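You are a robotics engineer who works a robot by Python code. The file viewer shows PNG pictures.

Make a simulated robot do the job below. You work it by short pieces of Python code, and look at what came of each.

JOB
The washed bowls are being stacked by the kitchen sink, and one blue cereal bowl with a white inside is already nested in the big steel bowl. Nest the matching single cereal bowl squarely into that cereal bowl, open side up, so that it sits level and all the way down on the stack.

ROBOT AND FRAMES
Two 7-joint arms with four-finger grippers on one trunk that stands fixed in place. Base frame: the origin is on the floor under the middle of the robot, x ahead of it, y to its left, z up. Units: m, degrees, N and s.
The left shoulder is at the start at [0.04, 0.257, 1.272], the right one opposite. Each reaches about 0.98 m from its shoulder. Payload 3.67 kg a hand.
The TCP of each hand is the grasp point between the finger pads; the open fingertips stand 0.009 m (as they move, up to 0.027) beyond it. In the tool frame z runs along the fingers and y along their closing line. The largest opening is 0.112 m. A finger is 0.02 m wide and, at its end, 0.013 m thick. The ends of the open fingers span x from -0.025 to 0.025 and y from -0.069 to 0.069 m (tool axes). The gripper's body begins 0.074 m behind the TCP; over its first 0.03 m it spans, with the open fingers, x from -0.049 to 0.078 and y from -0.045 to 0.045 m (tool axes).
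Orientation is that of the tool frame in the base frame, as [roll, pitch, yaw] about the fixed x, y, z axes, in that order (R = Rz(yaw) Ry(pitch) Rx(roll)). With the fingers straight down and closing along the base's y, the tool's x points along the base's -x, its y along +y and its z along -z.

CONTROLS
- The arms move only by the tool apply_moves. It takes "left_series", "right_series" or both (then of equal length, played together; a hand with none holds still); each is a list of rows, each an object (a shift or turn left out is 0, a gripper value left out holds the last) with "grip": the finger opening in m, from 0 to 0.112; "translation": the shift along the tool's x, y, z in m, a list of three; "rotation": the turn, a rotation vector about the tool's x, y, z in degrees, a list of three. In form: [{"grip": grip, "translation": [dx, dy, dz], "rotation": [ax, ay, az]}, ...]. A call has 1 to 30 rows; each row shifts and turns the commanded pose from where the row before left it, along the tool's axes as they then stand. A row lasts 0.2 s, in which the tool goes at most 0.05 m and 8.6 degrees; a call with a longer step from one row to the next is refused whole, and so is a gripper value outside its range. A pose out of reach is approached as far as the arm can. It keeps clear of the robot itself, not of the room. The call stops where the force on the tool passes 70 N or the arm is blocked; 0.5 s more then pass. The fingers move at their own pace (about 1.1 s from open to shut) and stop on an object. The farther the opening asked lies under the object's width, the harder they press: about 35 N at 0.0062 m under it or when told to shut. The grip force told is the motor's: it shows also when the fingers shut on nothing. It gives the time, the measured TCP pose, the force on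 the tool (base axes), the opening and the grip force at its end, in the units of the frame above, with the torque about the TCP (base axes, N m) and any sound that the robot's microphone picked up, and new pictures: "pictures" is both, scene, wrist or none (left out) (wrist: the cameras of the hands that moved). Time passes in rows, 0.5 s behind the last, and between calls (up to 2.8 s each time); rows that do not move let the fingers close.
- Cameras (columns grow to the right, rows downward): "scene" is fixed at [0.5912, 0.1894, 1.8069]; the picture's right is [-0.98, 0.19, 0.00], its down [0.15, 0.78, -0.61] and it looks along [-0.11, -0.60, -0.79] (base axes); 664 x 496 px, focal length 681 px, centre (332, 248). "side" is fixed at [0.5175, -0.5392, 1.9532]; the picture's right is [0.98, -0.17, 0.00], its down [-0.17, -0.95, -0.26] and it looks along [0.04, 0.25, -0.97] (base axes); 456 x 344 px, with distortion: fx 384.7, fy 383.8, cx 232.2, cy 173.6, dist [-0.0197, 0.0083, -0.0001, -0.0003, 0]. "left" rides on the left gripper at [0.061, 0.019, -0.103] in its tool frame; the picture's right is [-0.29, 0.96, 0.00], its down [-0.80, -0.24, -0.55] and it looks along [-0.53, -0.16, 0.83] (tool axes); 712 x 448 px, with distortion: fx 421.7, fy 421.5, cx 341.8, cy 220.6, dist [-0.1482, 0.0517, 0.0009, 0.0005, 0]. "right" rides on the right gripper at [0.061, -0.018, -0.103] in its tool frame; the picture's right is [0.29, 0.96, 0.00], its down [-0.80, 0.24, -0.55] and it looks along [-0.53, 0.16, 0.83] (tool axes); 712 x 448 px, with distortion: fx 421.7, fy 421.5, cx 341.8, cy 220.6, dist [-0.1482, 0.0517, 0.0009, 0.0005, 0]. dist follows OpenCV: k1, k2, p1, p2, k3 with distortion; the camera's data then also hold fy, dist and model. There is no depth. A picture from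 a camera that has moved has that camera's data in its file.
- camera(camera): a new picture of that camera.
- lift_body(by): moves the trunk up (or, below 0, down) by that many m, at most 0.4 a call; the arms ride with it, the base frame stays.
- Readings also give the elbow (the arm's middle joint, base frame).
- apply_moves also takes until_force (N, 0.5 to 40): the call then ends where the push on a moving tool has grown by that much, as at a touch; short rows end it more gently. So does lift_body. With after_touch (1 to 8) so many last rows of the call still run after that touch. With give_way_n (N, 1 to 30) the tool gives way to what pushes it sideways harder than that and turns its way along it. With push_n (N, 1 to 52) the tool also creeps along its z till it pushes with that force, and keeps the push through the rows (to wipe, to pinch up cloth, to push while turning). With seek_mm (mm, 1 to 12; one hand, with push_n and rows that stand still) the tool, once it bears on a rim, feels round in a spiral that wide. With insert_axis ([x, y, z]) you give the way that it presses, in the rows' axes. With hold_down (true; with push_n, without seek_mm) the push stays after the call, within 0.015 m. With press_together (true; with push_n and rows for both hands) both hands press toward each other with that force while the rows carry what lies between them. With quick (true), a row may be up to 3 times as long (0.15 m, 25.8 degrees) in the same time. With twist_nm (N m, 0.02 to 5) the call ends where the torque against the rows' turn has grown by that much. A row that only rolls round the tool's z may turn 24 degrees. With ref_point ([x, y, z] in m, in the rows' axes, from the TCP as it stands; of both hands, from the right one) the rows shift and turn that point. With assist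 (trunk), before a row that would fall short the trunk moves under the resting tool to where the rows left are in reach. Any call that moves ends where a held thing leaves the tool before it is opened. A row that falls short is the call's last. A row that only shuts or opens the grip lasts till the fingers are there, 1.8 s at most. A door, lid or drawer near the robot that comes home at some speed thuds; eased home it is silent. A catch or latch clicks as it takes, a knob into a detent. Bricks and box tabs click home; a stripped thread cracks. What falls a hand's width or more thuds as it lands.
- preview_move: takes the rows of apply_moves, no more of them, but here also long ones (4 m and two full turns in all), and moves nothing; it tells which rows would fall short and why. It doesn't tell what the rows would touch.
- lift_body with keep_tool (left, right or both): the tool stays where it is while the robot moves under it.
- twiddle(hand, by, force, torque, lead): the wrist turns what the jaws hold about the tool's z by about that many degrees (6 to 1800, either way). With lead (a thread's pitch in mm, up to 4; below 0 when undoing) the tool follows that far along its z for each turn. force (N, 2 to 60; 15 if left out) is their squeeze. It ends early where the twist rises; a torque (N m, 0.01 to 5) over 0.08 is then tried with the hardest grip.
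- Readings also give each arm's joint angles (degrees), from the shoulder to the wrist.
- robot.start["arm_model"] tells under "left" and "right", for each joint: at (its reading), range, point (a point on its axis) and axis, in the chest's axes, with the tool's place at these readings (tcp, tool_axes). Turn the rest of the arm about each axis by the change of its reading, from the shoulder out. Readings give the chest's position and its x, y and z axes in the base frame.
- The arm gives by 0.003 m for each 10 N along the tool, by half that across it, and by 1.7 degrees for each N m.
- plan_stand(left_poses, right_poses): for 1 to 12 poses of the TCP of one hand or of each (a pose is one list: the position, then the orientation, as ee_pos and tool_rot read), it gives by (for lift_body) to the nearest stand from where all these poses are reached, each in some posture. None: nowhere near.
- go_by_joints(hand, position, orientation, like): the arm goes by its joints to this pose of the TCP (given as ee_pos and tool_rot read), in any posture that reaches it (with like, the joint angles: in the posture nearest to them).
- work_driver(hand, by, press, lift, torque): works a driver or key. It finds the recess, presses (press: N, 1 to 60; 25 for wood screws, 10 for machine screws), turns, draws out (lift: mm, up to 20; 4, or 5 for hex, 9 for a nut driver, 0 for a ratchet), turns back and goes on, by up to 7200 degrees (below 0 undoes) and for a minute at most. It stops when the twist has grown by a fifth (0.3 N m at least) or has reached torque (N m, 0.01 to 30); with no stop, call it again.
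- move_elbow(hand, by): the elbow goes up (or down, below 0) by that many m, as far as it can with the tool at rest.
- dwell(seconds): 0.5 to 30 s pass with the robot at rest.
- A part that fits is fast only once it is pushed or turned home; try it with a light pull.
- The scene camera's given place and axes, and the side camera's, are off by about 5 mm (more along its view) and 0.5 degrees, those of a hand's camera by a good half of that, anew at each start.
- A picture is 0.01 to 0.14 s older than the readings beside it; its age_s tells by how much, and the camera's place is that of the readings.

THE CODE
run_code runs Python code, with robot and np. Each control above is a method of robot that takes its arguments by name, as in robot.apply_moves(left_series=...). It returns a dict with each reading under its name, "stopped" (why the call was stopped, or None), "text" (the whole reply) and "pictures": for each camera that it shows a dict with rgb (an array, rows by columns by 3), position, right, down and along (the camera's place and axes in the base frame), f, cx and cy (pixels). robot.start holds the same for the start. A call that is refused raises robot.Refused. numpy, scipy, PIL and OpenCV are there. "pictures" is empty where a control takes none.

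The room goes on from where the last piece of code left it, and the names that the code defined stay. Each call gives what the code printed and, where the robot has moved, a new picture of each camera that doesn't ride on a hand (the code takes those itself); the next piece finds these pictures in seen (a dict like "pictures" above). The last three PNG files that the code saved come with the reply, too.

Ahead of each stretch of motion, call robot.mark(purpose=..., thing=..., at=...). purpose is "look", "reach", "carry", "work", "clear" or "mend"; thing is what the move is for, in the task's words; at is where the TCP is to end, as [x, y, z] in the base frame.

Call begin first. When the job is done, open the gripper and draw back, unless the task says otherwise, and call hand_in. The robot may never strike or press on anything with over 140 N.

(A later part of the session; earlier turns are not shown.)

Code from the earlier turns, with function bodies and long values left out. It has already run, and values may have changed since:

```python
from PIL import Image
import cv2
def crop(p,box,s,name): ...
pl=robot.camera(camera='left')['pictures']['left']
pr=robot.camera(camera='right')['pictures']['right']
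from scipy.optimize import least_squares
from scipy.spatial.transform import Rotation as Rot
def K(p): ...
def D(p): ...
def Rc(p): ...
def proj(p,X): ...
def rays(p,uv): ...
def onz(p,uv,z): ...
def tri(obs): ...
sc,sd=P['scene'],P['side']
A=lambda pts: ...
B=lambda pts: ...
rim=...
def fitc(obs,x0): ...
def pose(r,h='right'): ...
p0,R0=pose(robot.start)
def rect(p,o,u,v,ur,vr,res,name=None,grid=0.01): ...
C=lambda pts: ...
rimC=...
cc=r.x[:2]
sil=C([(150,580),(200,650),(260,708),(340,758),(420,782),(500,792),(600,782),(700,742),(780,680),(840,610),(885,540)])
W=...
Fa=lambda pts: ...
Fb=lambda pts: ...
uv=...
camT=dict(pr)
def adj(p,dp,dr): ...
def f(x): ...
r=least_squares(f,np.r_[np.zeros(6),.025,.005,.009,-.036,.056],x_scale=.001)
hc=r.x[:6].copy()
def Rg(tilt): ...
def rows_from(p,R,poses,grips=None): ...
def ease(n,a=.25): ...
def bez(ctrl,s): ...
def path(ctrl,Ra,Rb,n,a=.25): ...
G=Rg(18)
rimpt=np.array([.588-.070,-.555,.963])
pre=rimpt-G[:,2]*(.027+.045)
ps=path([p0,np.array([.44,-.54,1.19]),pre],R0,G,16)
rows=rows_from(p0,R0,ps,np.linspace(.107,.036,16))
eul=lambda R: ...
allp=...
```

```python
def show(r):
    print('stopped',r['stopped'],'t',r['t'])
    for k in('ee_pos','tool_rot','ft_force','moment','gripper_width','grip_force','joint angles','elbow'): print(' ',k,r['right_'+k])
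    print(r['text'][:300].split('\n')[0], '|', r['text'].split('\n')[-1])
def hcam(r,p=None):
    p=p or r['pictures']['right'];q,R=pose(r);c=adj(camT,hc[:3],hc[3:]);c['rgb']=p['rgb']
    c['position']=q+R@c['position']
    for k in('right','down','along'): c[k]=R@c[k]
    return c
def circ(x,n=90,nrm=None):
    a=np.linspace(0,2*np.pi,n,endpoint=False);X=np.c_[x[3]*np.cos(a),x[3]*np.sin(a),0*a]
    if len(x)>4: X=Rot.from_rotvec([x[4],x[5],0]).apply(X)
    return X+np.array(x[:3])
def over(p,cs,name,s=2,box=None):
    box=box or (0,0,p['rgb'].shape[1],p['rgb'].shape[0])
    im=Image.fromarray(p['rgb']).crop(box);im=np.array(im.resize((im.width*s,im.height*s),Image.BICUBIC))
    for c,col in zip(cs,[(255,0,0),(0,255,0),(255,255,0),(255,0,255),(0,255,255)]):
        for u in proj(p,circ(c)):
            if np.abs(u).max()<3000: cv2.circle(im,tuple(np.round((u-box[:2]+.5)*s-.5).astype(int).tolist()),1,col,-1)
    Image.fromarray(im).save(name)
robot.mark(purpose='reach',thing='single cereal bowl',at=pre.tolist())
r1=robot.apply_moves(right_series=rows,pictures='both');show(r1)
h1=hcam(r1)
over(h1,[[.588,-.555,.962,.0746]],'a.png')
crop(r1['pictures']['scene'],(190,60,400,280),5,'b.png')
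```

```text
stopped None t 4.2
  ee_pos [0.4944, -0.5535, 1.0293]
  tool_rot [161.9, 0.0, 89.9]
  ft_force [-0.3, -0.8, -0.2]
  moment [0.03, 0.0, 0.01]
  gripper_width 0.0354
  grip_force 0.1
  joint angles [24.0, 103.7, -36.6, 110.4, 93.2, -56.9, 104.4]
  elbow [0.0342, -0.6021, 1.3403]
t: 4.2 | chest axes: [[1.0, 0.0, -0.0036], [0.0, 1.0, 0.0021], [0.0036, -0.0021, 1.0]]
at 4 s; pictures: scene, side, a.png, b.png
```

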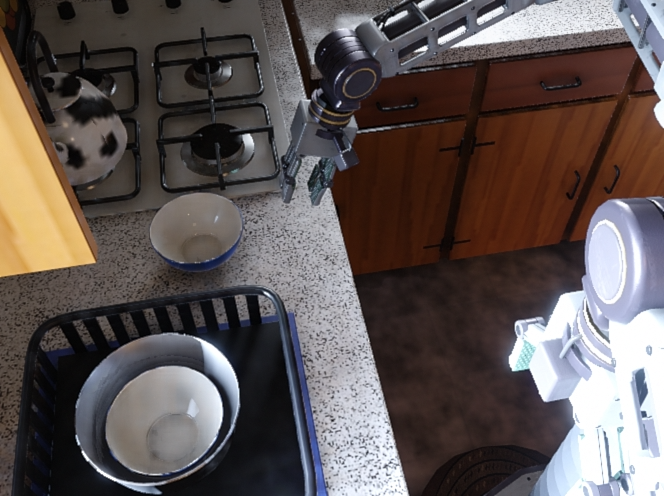

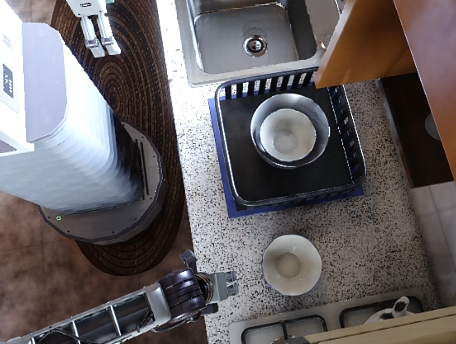

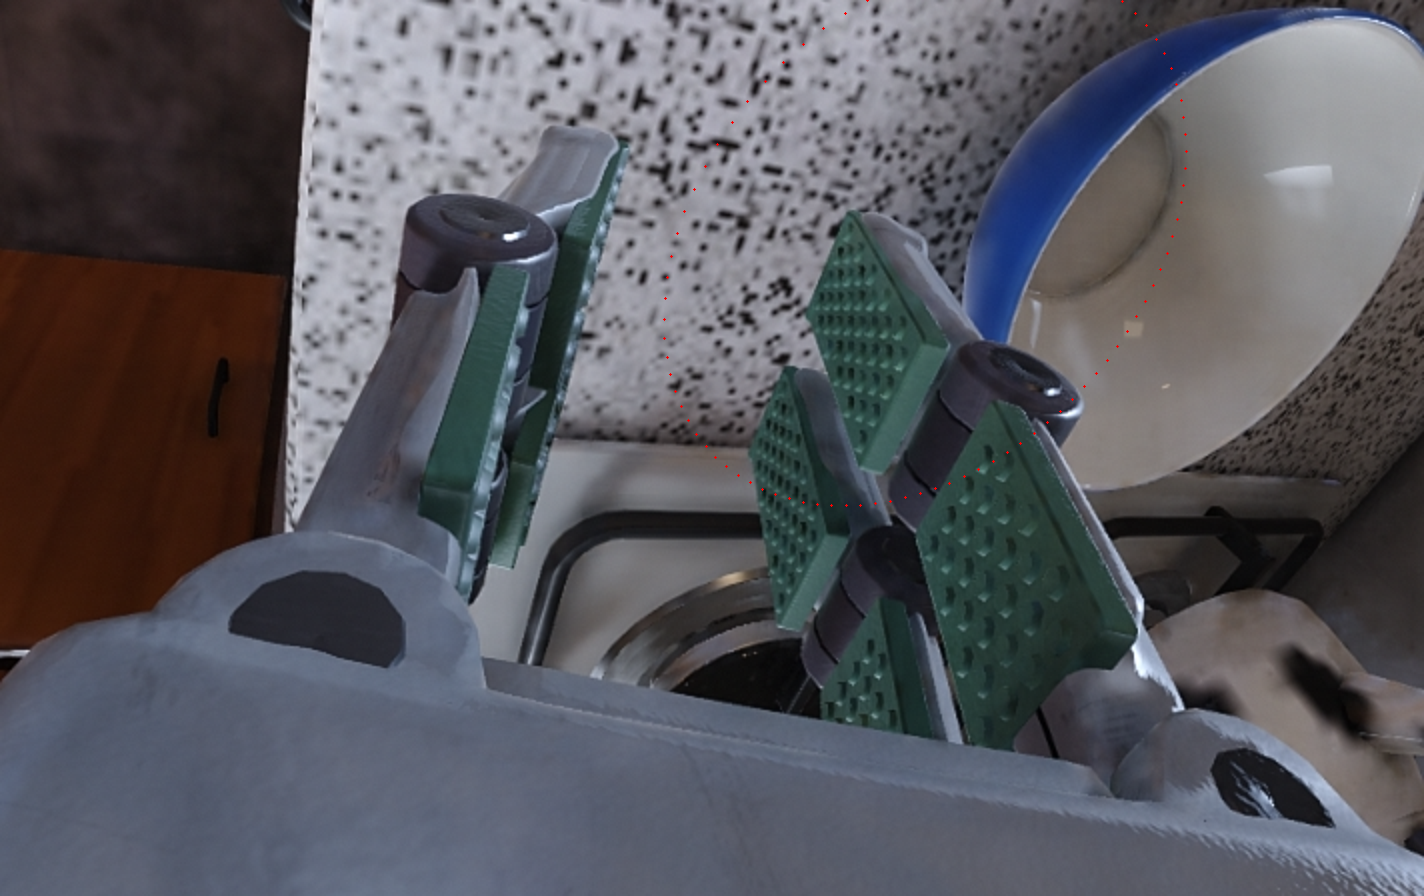

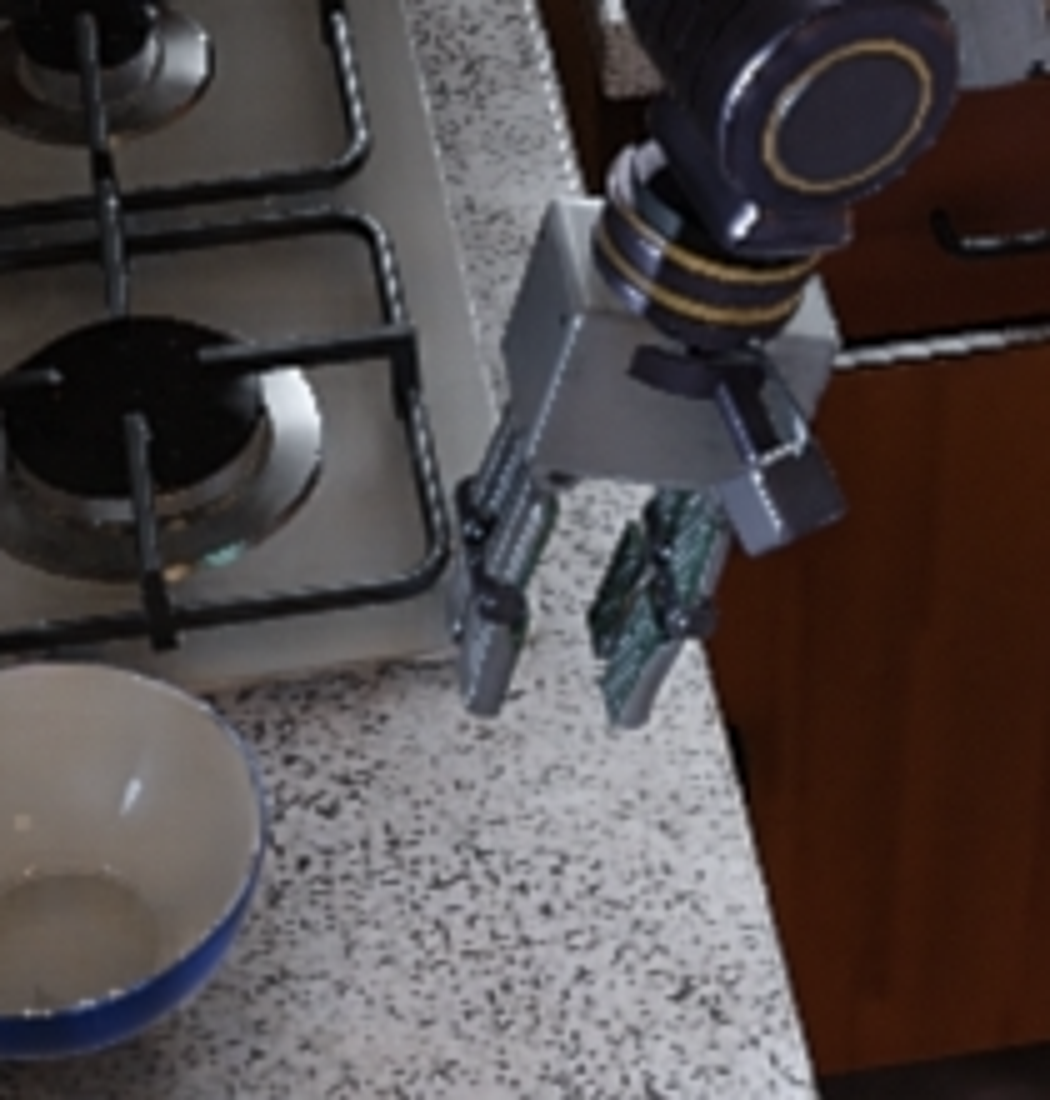

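```python
print(r1['text'])
s1=robot.camera(camera='scene');d1=robot.camera(camera='side');w1=robot.camera(camera='right')
print(w1['text'])
sc1=s1['pictures']['scene'];sd1=d1['pictures']['side'];h1b=hcam(r1,w1['pictures']['right'])
print(np.abs(h1b['rgb'].astype(float)-h1['rgb'])[0:250,480:].mean())
crop(sc1,(140,180,256,280),9,'a.png');crop(sd1,(250,225,334,305),10,'b.png');crop(h1b,(460,0,712,260),4,'c.png')
```

```text
t: 4.2
left_ee_pos: [0.3526, -0.0075, 1.2749]
left_tool_rot: [179.9, 0.0, 180.0]
left_ft_force: [0.3, 0.2, -0.1]
left_moment: [-0.01, 0.0, -0.02]
left_gripper_width: 0.1121
left_grip_force: 0.0
left_joint angles: [99.8, 22.8, -65.9, 114.9, -69.0, 110.7, -82.1]
left_elbow: [0.3658, 0.3641, 1.342]
right_ee_pos: [0.4944, -0.5535, 1.0293]
right_tool_rot: [161.9, 0.0, 89.9]
right_ft_force: [-0.3, -0.8, -0.2]
right_moment: [0.03, 0.0, 0.01]
right_gripper_width: 0.0354
right_grip_force: 0.1
right_joint angles: [24.0, 103.7, -36.6, 110.4, 93.2, -56.9, 104.4]
right_elbow: [0.0342, -0.6021, 1.3403]
right joints allow a turn about the tool's z of: [70.0, -270.0]
trunk travel left (down, up): [-0.393, 0.121]
chest position: [0.0052, -0.0029, 1.2747]
chest axes: [[1.0, 0.0, -0.0036], [0.0, 1.0, 0.0021], [0.0036, -0.0021, 1.0]]
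taken
1.990787356321839
at 4 s; pictures: a.png, b.png, c.png
```

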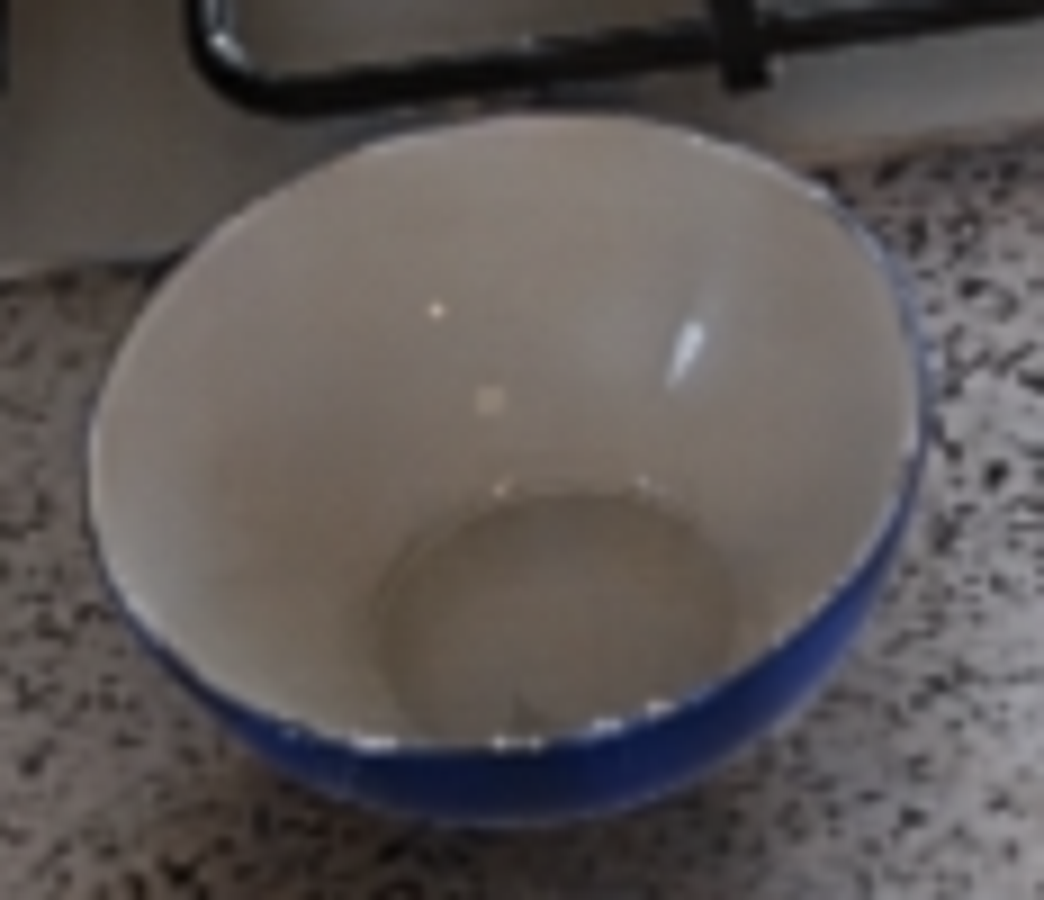

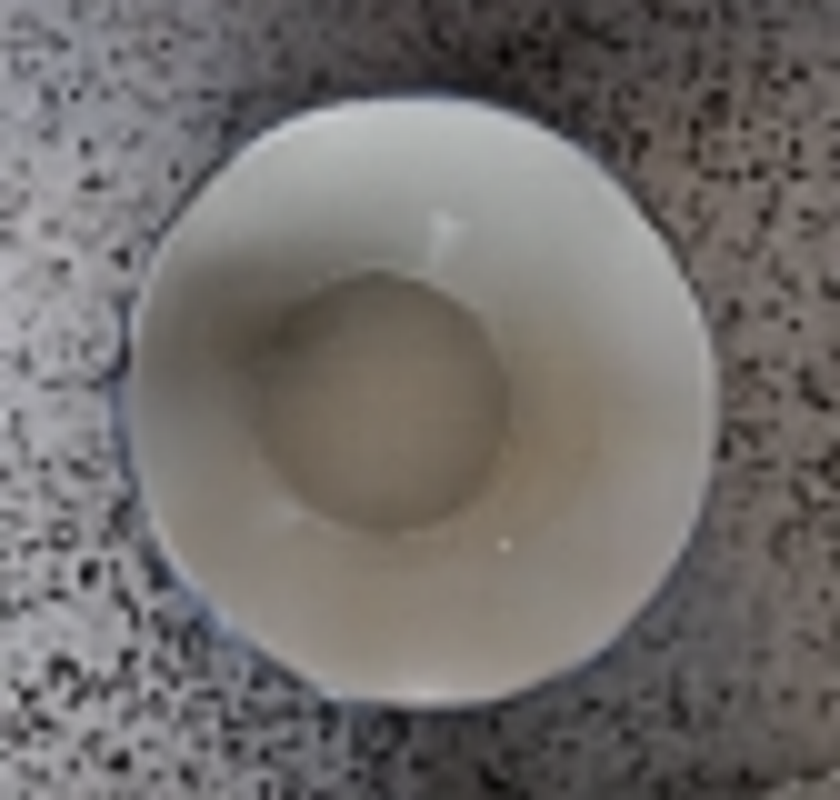

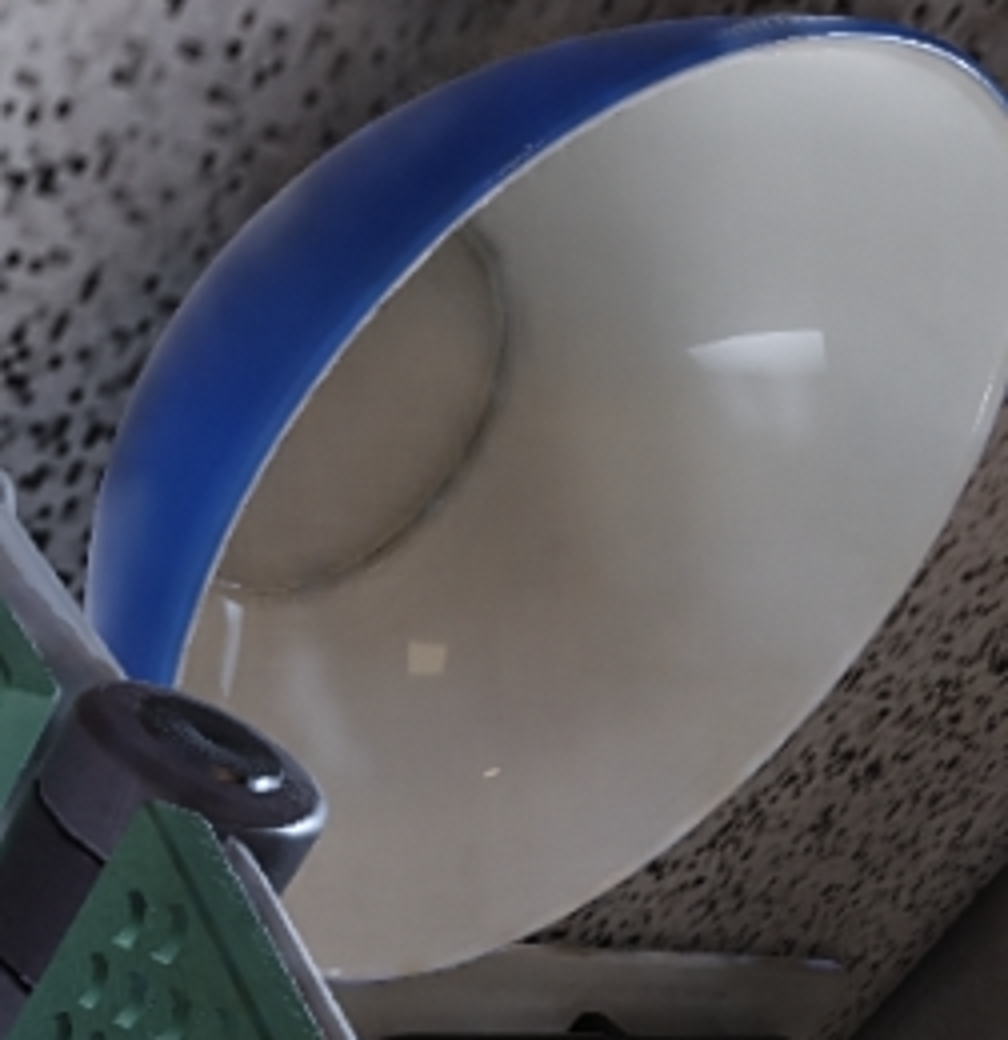

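```python
Z=lambda pts,s,o:(np.array(pts,float)+.5)/s-.5+o
n_sc=Z([(86,460),(120,350),(220,225),(370,143),(550,107),(700,130),(830,190),(905,290),(927,410),(870,560),(750,672),(600,735),(450,752),(290,735),(185,680),(110,570)],9,[140,180])
n_sd=Z([(120,400),(150,260),(255,138),(420,90),(580,140),(680,250),(722,400),(685,550),(590,660),(430,712),(270,675),(165,565)],10,[250,225])
n_h=Z([(172,680),(215,555),(280,435),(375,305),(480,200),(600,112),(720,58),(840,34),(930,42),(990,85),(995,430),(935,550),(850,672),(740,795),(620,885),(500,950),(400,981)],4,[460,0])
n_sil=Z([(87,600),(100,490),(140,390),(200,280),(280,192),(380,120),(480,68),(580,36),(680,20),(780,15)],4,[460,0])
n_bot=Z([(468,225),(495,270),(504,330),(490,400),(440,495),(370,558),(290,592),(225,585)],4,[460,0])
print(fitc([(sc1,n_sc),(sd1,n_sd)],[.67,-.53,.96,.074]))
x,e=fitc([(sc1,n_sc),(sd1,n_sd),(h1b,n_h)],[.67,-.53,.96,.074]);print(x,e)
for z in (.955,.96,.965,.97):
    W=onz(h1b,n_h,z)[:,:2]; r=least_squares(lambda y:np.linalg.norm(W-y[:2],axis=1)-y[2],x[[0,1,3]]); print(z,r.x.round(4),np.std(r.fun).round(4))
crop(pr,(260,150,480,380),5,'a.png');crop(pl,(180,170,400,400),5,'b.png')
p1,R1=pose(r1)
rect(h1b,p1+R1[:,0]*.0245,R1[:,1],R1[:,2],(-.06,.06),(-.08,.04),.00012,'c.png')
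```

```text
(array([ 0.67252382, -0.53824769,  0.96176152,  0.07547413]), np.float64(0.0023729207755962137))
[ 0.67316464 -0.53424198  0.9743246   0.07437316] 0.0043519059415758
0.955 [ 0.7055 -0.543   0.0842] 0.0008
0.96 [ 0.6977 -0.5416  0.0817] 0.0008
0.965 [ 0.6899 -0.5402  0.0792] 0.0008
0.97 [ 0.6821 -0.5388  0.0767] 0.0007
at 4 s; pictures: a.png, b.png, c.png
```

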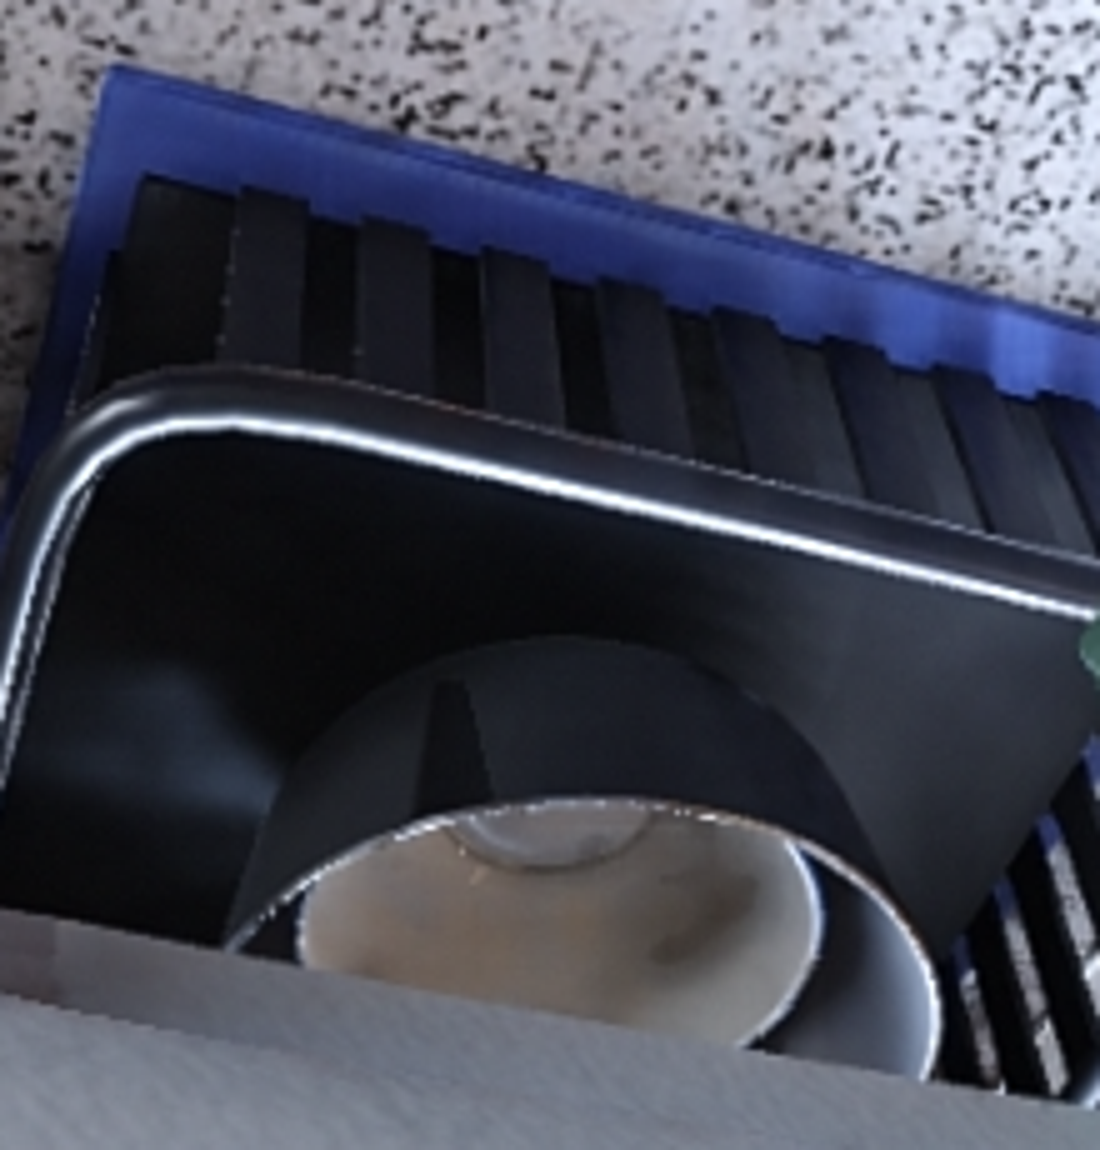

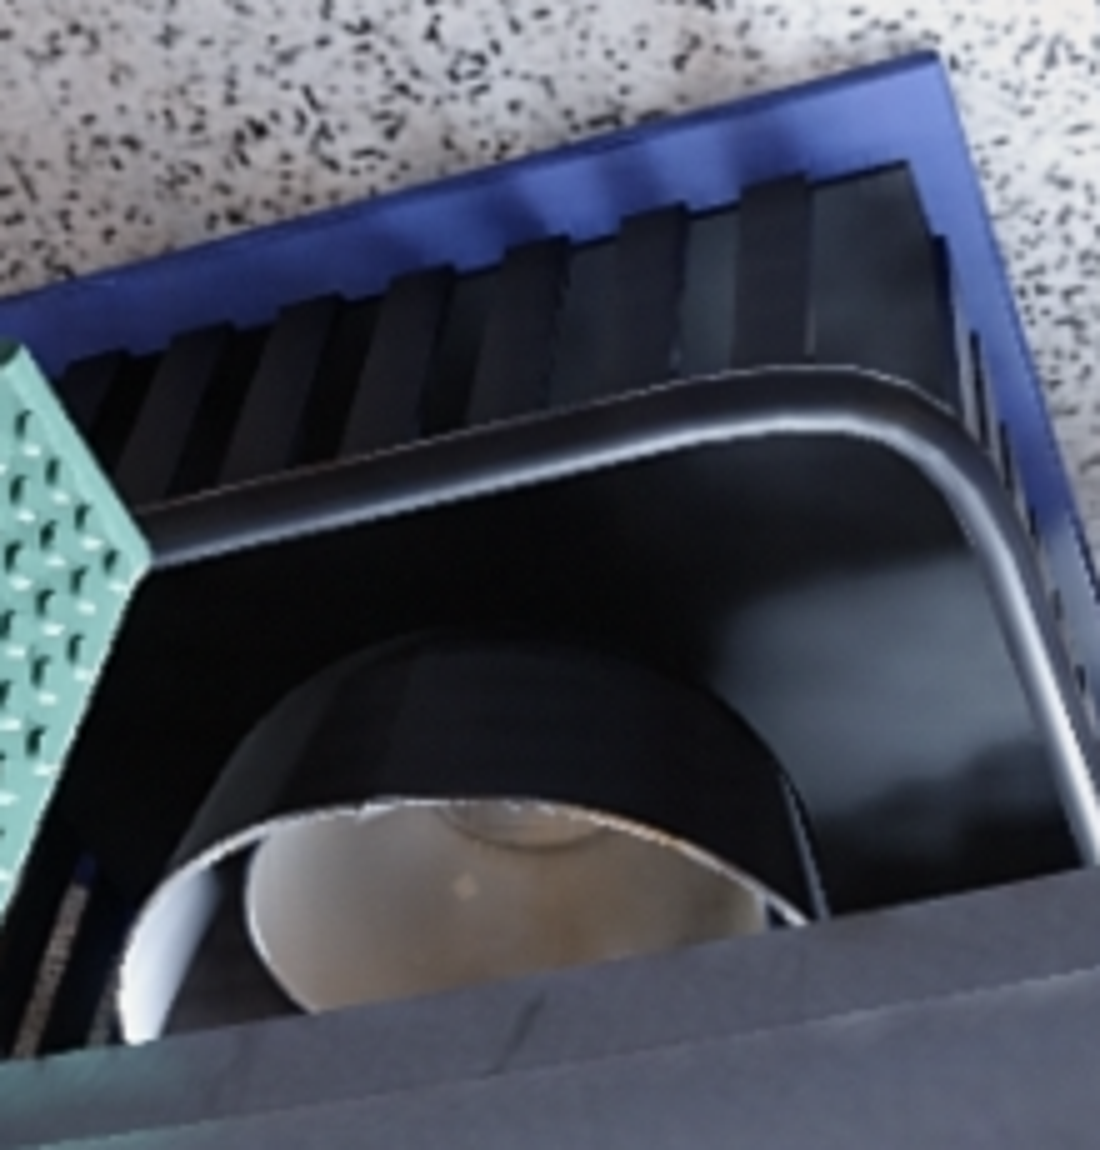

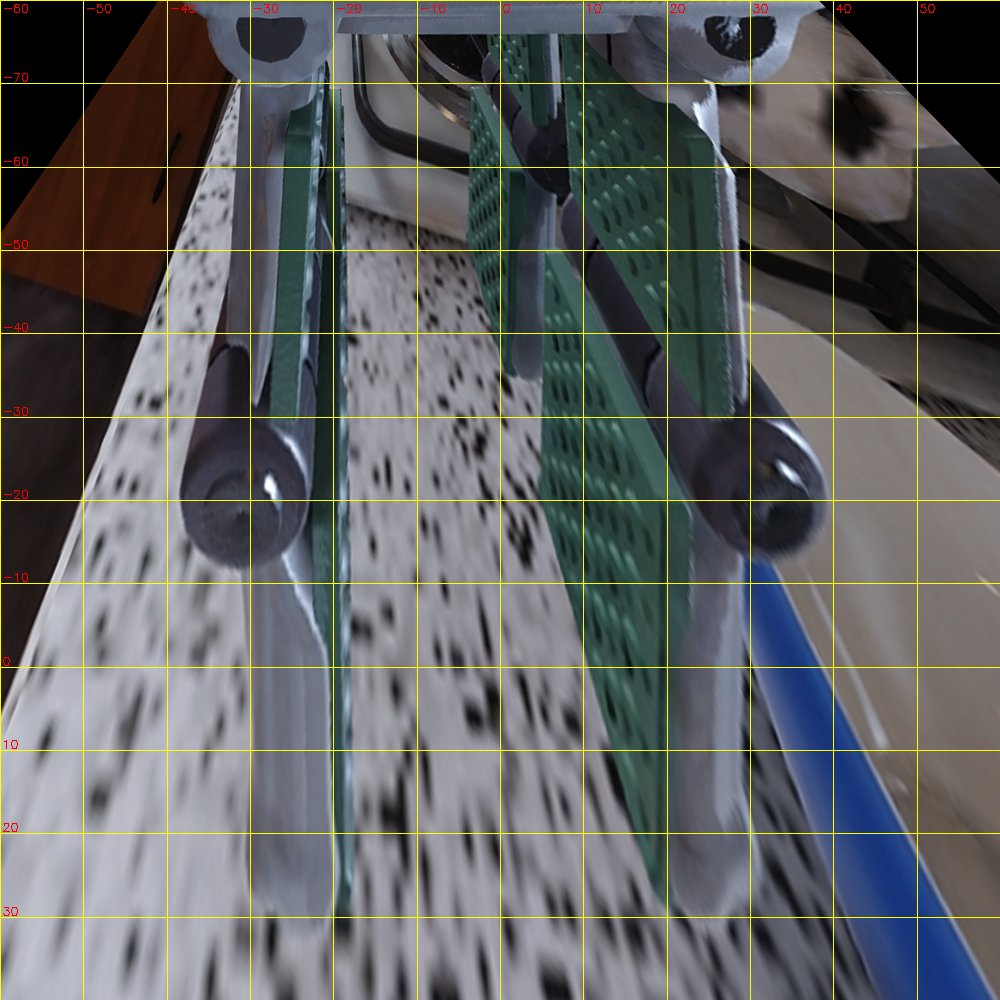

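```python
pr_steel=Z([(228,945),(290,885),(400,828),(520,797),(640,796),(760,820),(860,872),(925,950),(943,1020),(930,1075)],5,[260,150])
pr_nest=Z([(298,935),(305,900),(812,870),(823,925),(805,990),(760,1042)],5,[260,150])
pl_steel=Z([(122,1035),(117,980),(145,905),(220,840),(330,805),(460,795),(590,808),(700,850),(800,915)],5,[180,170])
pl_nest=Z([(258,842),(244,895),(262,955),(305,1010)],5,[180,170])
pr_single=Fa([(600,470),(670,520),(730,600),(765,700),(760,780),(715,840),(650,870),(580,877)])
uvpad=uv.copy()
circ_obs=[('old','sc',sc,rim['single'][0]),('old','sc',sc,rimC),('old','sd',sd,rim['single'][1]),('old','r',(p0,R0),pr_single),
 ('new','sc',sc,n_sc),('new','sd',sd,n_sd),('new','r',(p1,R1),n_h),
 ('nest','sc',sc,rim['nest'][0]),('nest','sd',sd,rim['nest'][1]),('nest','r',(p0,R0),pr_nest),('nest','l',pl,pl_nest),
 ('steel','sc',sc,rim['steel'][0]),('steel','sd',sd,rim['steel'][1]),('steel','r',(p0,R0),pr_steel),('steel','l',pl,pl_steel)]
pt_obs=[(0,'sc',sc,A([(880,459)])[0]),(0,'sd',sd,B([(157,672)])[0]),(0,'r',(p0,R0),Z([(110,66)],5,[260,150])[0]),
 (1,'sd',sd,B([(71,196)])[0]),(1,'l',pl,Z([(938,54)],5,[180,170])[0])]
fix_obs=[(p1+R1@np.array([.026,.0295,-.019]),'sc',sc,Z([(503,608)],5,[190,60])[0]),(p1+R1@np.array([.026,-.0295,-.019]),'sc',sc,Z([(686,622)],5,[190,60])[0])]
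def place(c,q,R):
    c=dict(c);c['position']=q+R@c['position']
    for k in('right','down','along'): c[k]=R@c[k]
    return c
ci={'sc':0,'sd':6,'r':12,'l':18}
def cam(x,k,p):
    e=x[ci[k]:ci[k]+6]
    if k=='r': return place(adj(camT,e[:3],e[3:]),*p)
    return adj(p,e[:3],e[3:])
def cres(c,C,uv):
    def g(uv):
        d=rays(c,uv);n=Rot.from_rotvec([C[4],C[5],0]).apply([0,0,1.]) if len(C)>4 else np.array([0,0,1.])
        X=c['position']+d*(((C[:3]-c['position'])@n)/(d@n))[:,None]
        return np.linalg.norm(X-C[:3],axis=1)-C[3]
    g0=g(uv);return g0/np.hypot(g(uv+[.5,0])-g0,g(uv+[0,.5])-g0)*.5
def circs(x): return {'old':np.r_[x[24:26],x[28],x[29]],'new':np.r_[x[26:28],x[28],x[29]],'nest':np.r_[x[30:33],x[29]],'steel':x[33:37]}
def ba(x,det=False):
    Cs=circs(x);out=[]
    for n,k,p,u in circ_obs: out.append(cres(cam(x,k,p),Cs[n],u)/(1.5 if k=='r' else .7))
    for i,k,p,u in pt_obs: out.append((proj(cam(x,k,p),x[37+3*i:40+3*i])[0]-u)/.7)
    for X,k,p,u in fix_obs: out.append((proj(cam(x,k,p),X)[0]-u)/1.)
    xo,xi,zt,zb,h=x[43:48]
    X=np.array([(xo,-h,zt),(xi,-h,zt),(xo,-h,zb),(-xi,-h,zt),(-xo,-h,zt),(xo,h,zt),(xi,h,zt),(xo,h,zb),(xi,h,zb),(-xi,h,zt),(-xo,h,zt),(-xi,h,zb)])
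    out.append((proj(adj(camT,x[12:15],x[15:18]),X)-uvpad).ravel()/1.5)
    out.append(np.r_[(xo-.0245)/.001,(xi-.005)/.001,(zt-.0085)/.001,(h-.056)/.0007])
    for k,s in(('sc',1),('sd',1),('r',.6),('l',.6)): out.append(x[ci[k]:ci[k]+6]/np.r_[[.005*s]*3,[.007*s]*3])
    return out if det else np.concatenate(out)
x0=np.r_[np.zeros(12),hc,np.zeros(6),.588,-.555,.673,-.536,.97,.0745,.731,-.205,.99,.731,-.205,1.03,.101,.54,-.386,.9,.54,0,.9,.0245,.005,.0085,-.037,.056]
sol=least_squares(ba,x0,x_scale=.001);xs=sol.x
sig=np.sqrt(np.diag(np.linalg.inv(sol.jac.T@sol.jac)))
for k,v in circs(xs).items(): print(k,v.round(4),circs(sig)[k].round(4))
print(xs[:24].reshape(4,6).round(4),xs[37:].round(4))
print([round(float(np.sqrt((o**2).mean())),2) for o in ba(xs,True)])
c=cam(xs,'r',(p1,R1));Cn=circs(xs)['new']
for dz in np.arange(0,.065,.004):
    W=onz(c,n_sil,Cn[2]-dz)[:,:2]; print(round(dz,3),(np.linalg.norm(W-Cn[:2],axis=1)*1000).min().round(1))
for dz in (.055,.06,.065,.07):
    print(dz,(np.linalg.norm(onz(c,n_bot,Cn[2]-dz)[:,:2]-Cn[:2],axis=1)*1000).round(1))
```

```text
old [ 0.5891 -0.5552  0.9754  0.0743] [0.001  0.0009 0.0013 0.0003]
new [ 0.6731 -0.5389  0.9754  0.0743] [0.0011 0.0008 0.0013 0.0003]
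nest [ 0.7331 -0.2104  0.9928  0.0743] [0.0016 0.0011 0.0019 0.0003]
steel [ 0.7324 -0.2113  1.0325  0.1004] [0.0016 0.001  0.0017 0.0004]
[[-0.0065  0.0016  0.0052 -0.0058 -0.0068 -0.0016]
 [ 0.005   0.0024 -0.0063 -0.0029 -0.002  -0.0047]
 [-0.0041 -0.0009  0.0007 -0.0008 -0.0015  0.0052]
 [ 0.0022 -0.0002  0.      0.0024 -0.0014  0.0013]] [ 0.5427 -0.3899  0.9083  0.5437 -0.0293  0.9073  0.0245  0.0053  0.009
 -0.036   0.0557]
[0.65, 0.36, 0.52, 0.51, 0.61, 0.6, 0.41, 0.8, 0.46, 0.2, 0.56, 0.51, 0.82, 0.21, 0.49, 0.07, 0.55, 0.29, 0.16, 0.07, 0.83, 0.92, 0.95, 0.36, 0.88, 0.76, 0.79, 0.43]
0.0 76.9
0.004 75.5
0.008 74.4
0.012 73.7
0.016 72.5
0.02 71.4
0.024 69.9
0.028 68.3
0.032 65.9
0.036 63.3
0.04 60.2
0.044 56.5
0.048 52.9
0.052 49.3
0.056 45.7
0.06 42.2
0.064 38.7
0.055 [35.  32.4 30.5 28.9 28.9 29.1 30.9 32.9]
0.06 [35.5 34.8 34.8 34.7 35.4 34.6 34.2 33.5]
0.065 [36.8 38.  39.6 40.7 41.9 40.5 38.2 35.1]
0.07 [39.  41.8 44.8 46.8 48.5 46.4 42.7 37.5]
at 4 s; pictures: none, as the robot has not moved
```

```python
hc=xs[12:18].copy()
G=Rg(15)
rimpt=np.array([Cn[0]-.0722,Cn[1],Cn[2]])
pre=rimpt-G[:,2]*(.027+.018)
ps=path([p1,(p1+pre)/2+[.02,0,.012],pre],R1,G,7,.35)
robot.mark(purpose='reach',thing='single cereal bowl',at=pre.tolist())
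r2=robot.apply_moves(right_series=rows_from(p1,R1,ps,.03),pictures='both');show(r2);print(pre)
h2=hcam(r2);p2,R2=pose(r2)
over(h2,[Cn],'a.png')
crop(r2['pictures']['scene'],(130,100,340,290),5,'b.png')
```

```text
stopped None t 6.0
  ee_pos [0.5876, -0.5374, 1.0203]
  tool_rot [165.2, -0.3, 90.1]
  ft_force [1.9, -0.3, 0.1]
  moment [0.0, 0.01, -0.01]
  gripper_width 0.0297
  grip_force 0.2
  joint angles [33.6, 72.0, -27.4, 93.5, 72.7, -83.5, 101.5]
  elbow [0.1303, -0.5859, 1.1878]
t: 6.0 | chest axes: [[1.0, 0.0001, -0.0041], [0.0, 1.0, 0.002], [0.0041, -0.002, 1.0]]
[ 0.58928841 -0.53888994  1.01883017]
at 6 s; pictures: scene, side, a.png, b.png
```

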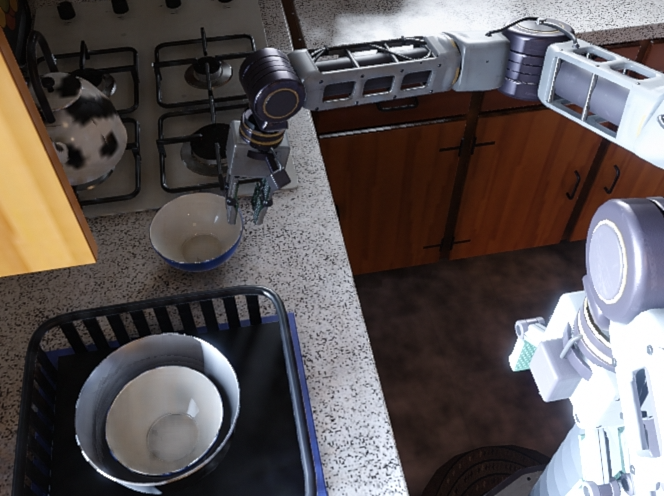

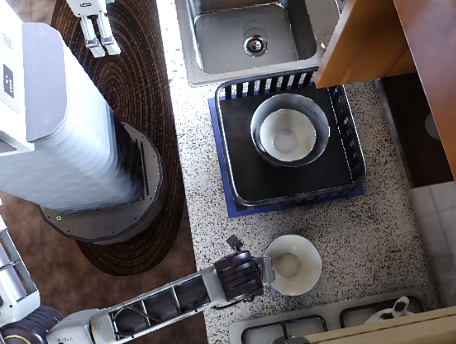

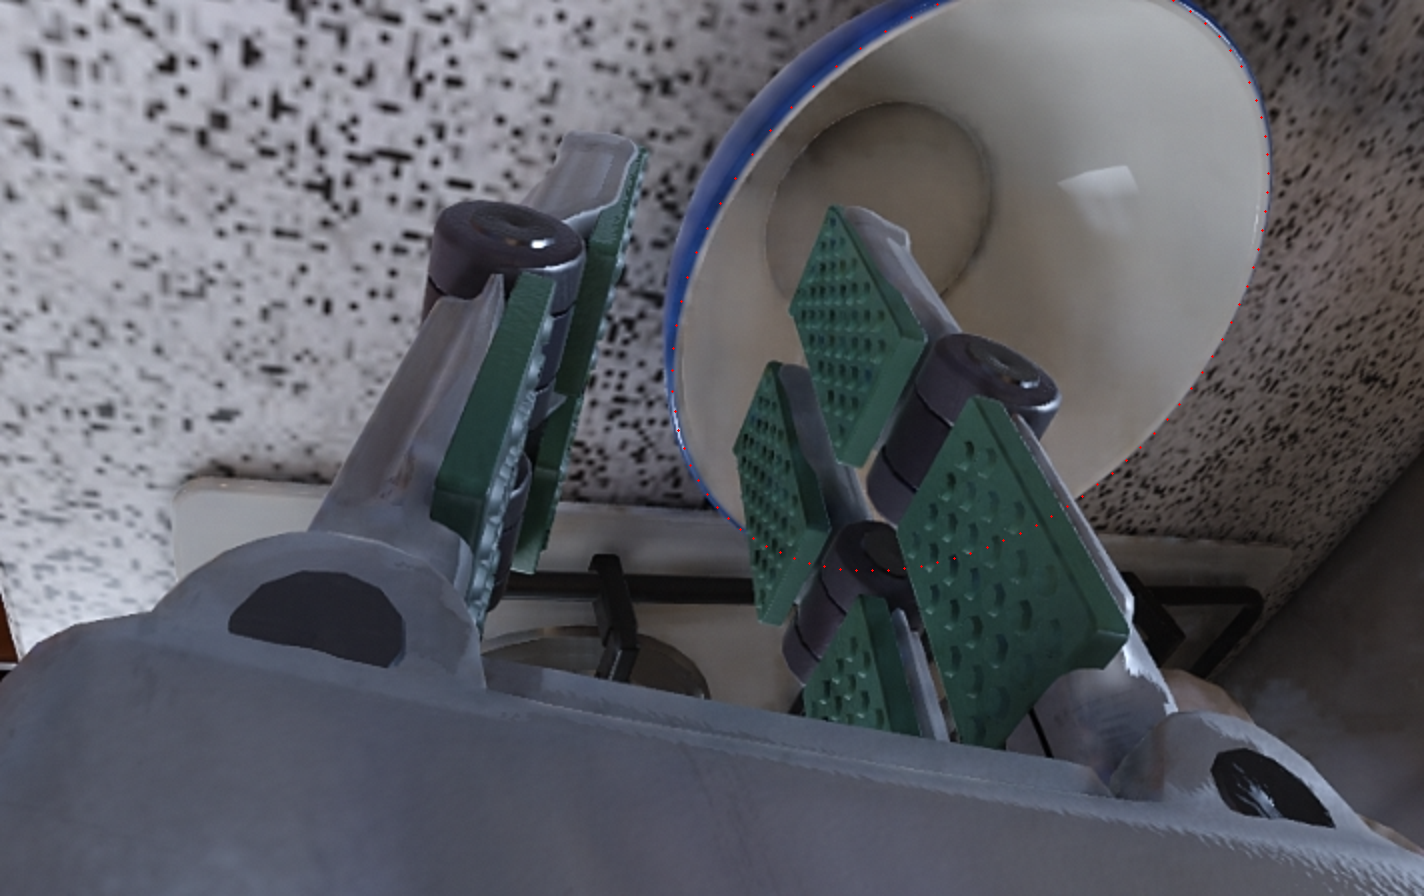

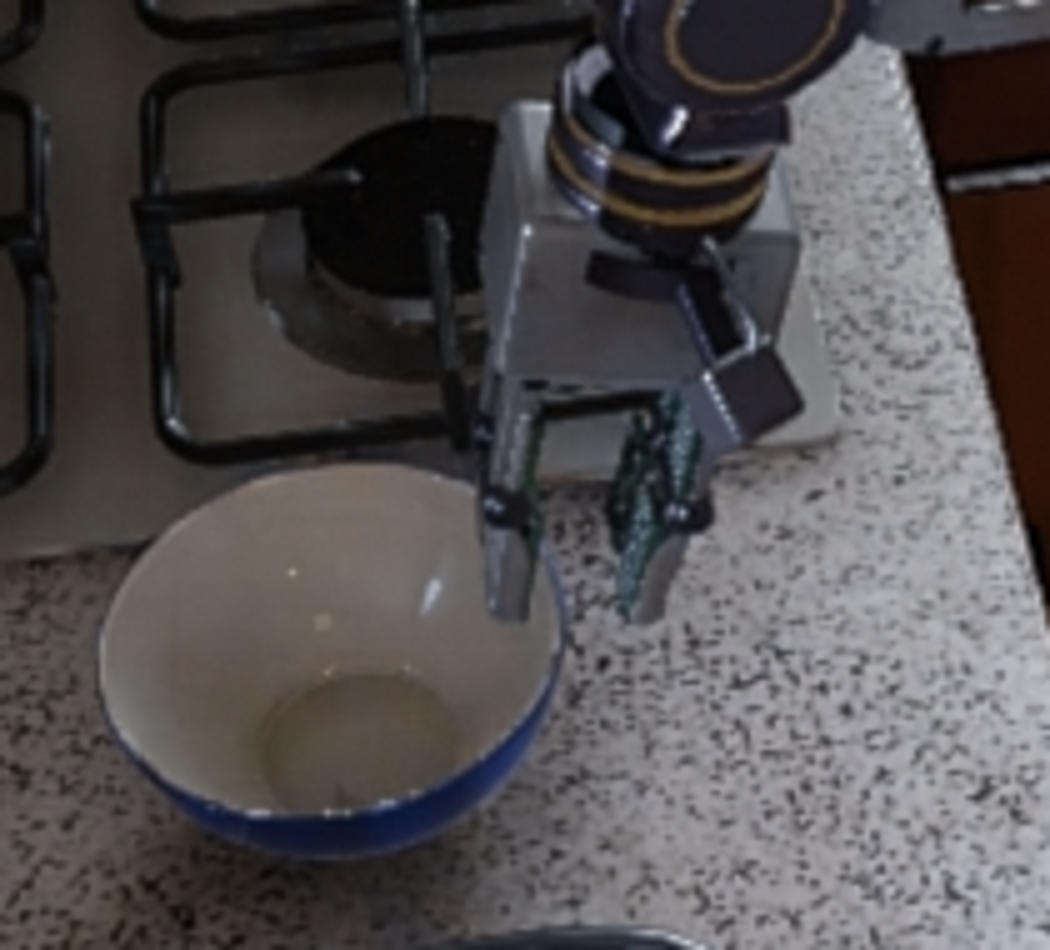

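```python
rimpt=np.array([Cn[0]-.0715,Cn[1],Cn[2]])
gp=rimpt-G[:,2]*(.0255-.015)
robot.mark(purpose='reach',thing='single cereal bowl',at=gp.tolist())
r3=robot.apply_moves(right_series=rows_from(p2,R2,path([p2,gp],R2,G,5,.35),[.03,.03,.03,.026,.022]),pictures='wrist');show(r3);print(gp)
p3,R3=pose(r3);h3=hcam(r3)
over(h3,[Cn],'a.png')
if r3['stopped'] is None and np.linalg.norm(p3-gp)<.003:
    r4=robot.apply_moves(right_series=[{'grip':0.0},{}],pictures='both');show(r4)
    h4=hcam(r4);p4,R4=pose(r4);over(h4,[Cn],'b.png');crop(r4['pictures']['scene'],(130,100,340,290),5,'c.png')
```

```text
stopped None t 7.2
  ee_pos [0.6011, -0.5399, 0.9854]
  tool_rot [165.2, -0.1, 90.2]
  ft_force [0.1, -0.5, -0.1]
  moment [0.02, 0.02, 0.02]
  gripper_width 0.0216
  grip_force 0.0
  joint angles [33.2, 68.8, -29.0, 90.0, 69.6, -80.9, 100.1]
  elbow [0.14, -0.5808, 1.1691]
t: 7.2 | chest axes: [[1.0, 0.0, -0.0042], [0.0, 1.0, 0.002], [0.0042, -0.002, 1.0]]
[ 0.59891766 -0.53888994  0.98550573]
stopped None t 8.0
  ee_pos [0.5999, -0.5403, 0.9864]
  tool_rot [164.5, 0.1, 90.4]
  ft_force [-1.2, 0.6, 1.9]
  moment [-0.02, -0.07, 0.07]
  gripper_width 0.0081
  grip_force 34.7
  joint angles [32.7, 69.2, -28.8, 90.5, 69.7, -80.1, 100.2]
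  elbow [0.137, -0.5814, 1.172]
t: 8.0 | chest axes: [[1.0, 0.0, -0.0039], [0.0, 1.0, 0.0017], [0.0039, -0.0017, 1.0]]
at 8 s; pictures: scene, side, a.png, b.png, c.png
```

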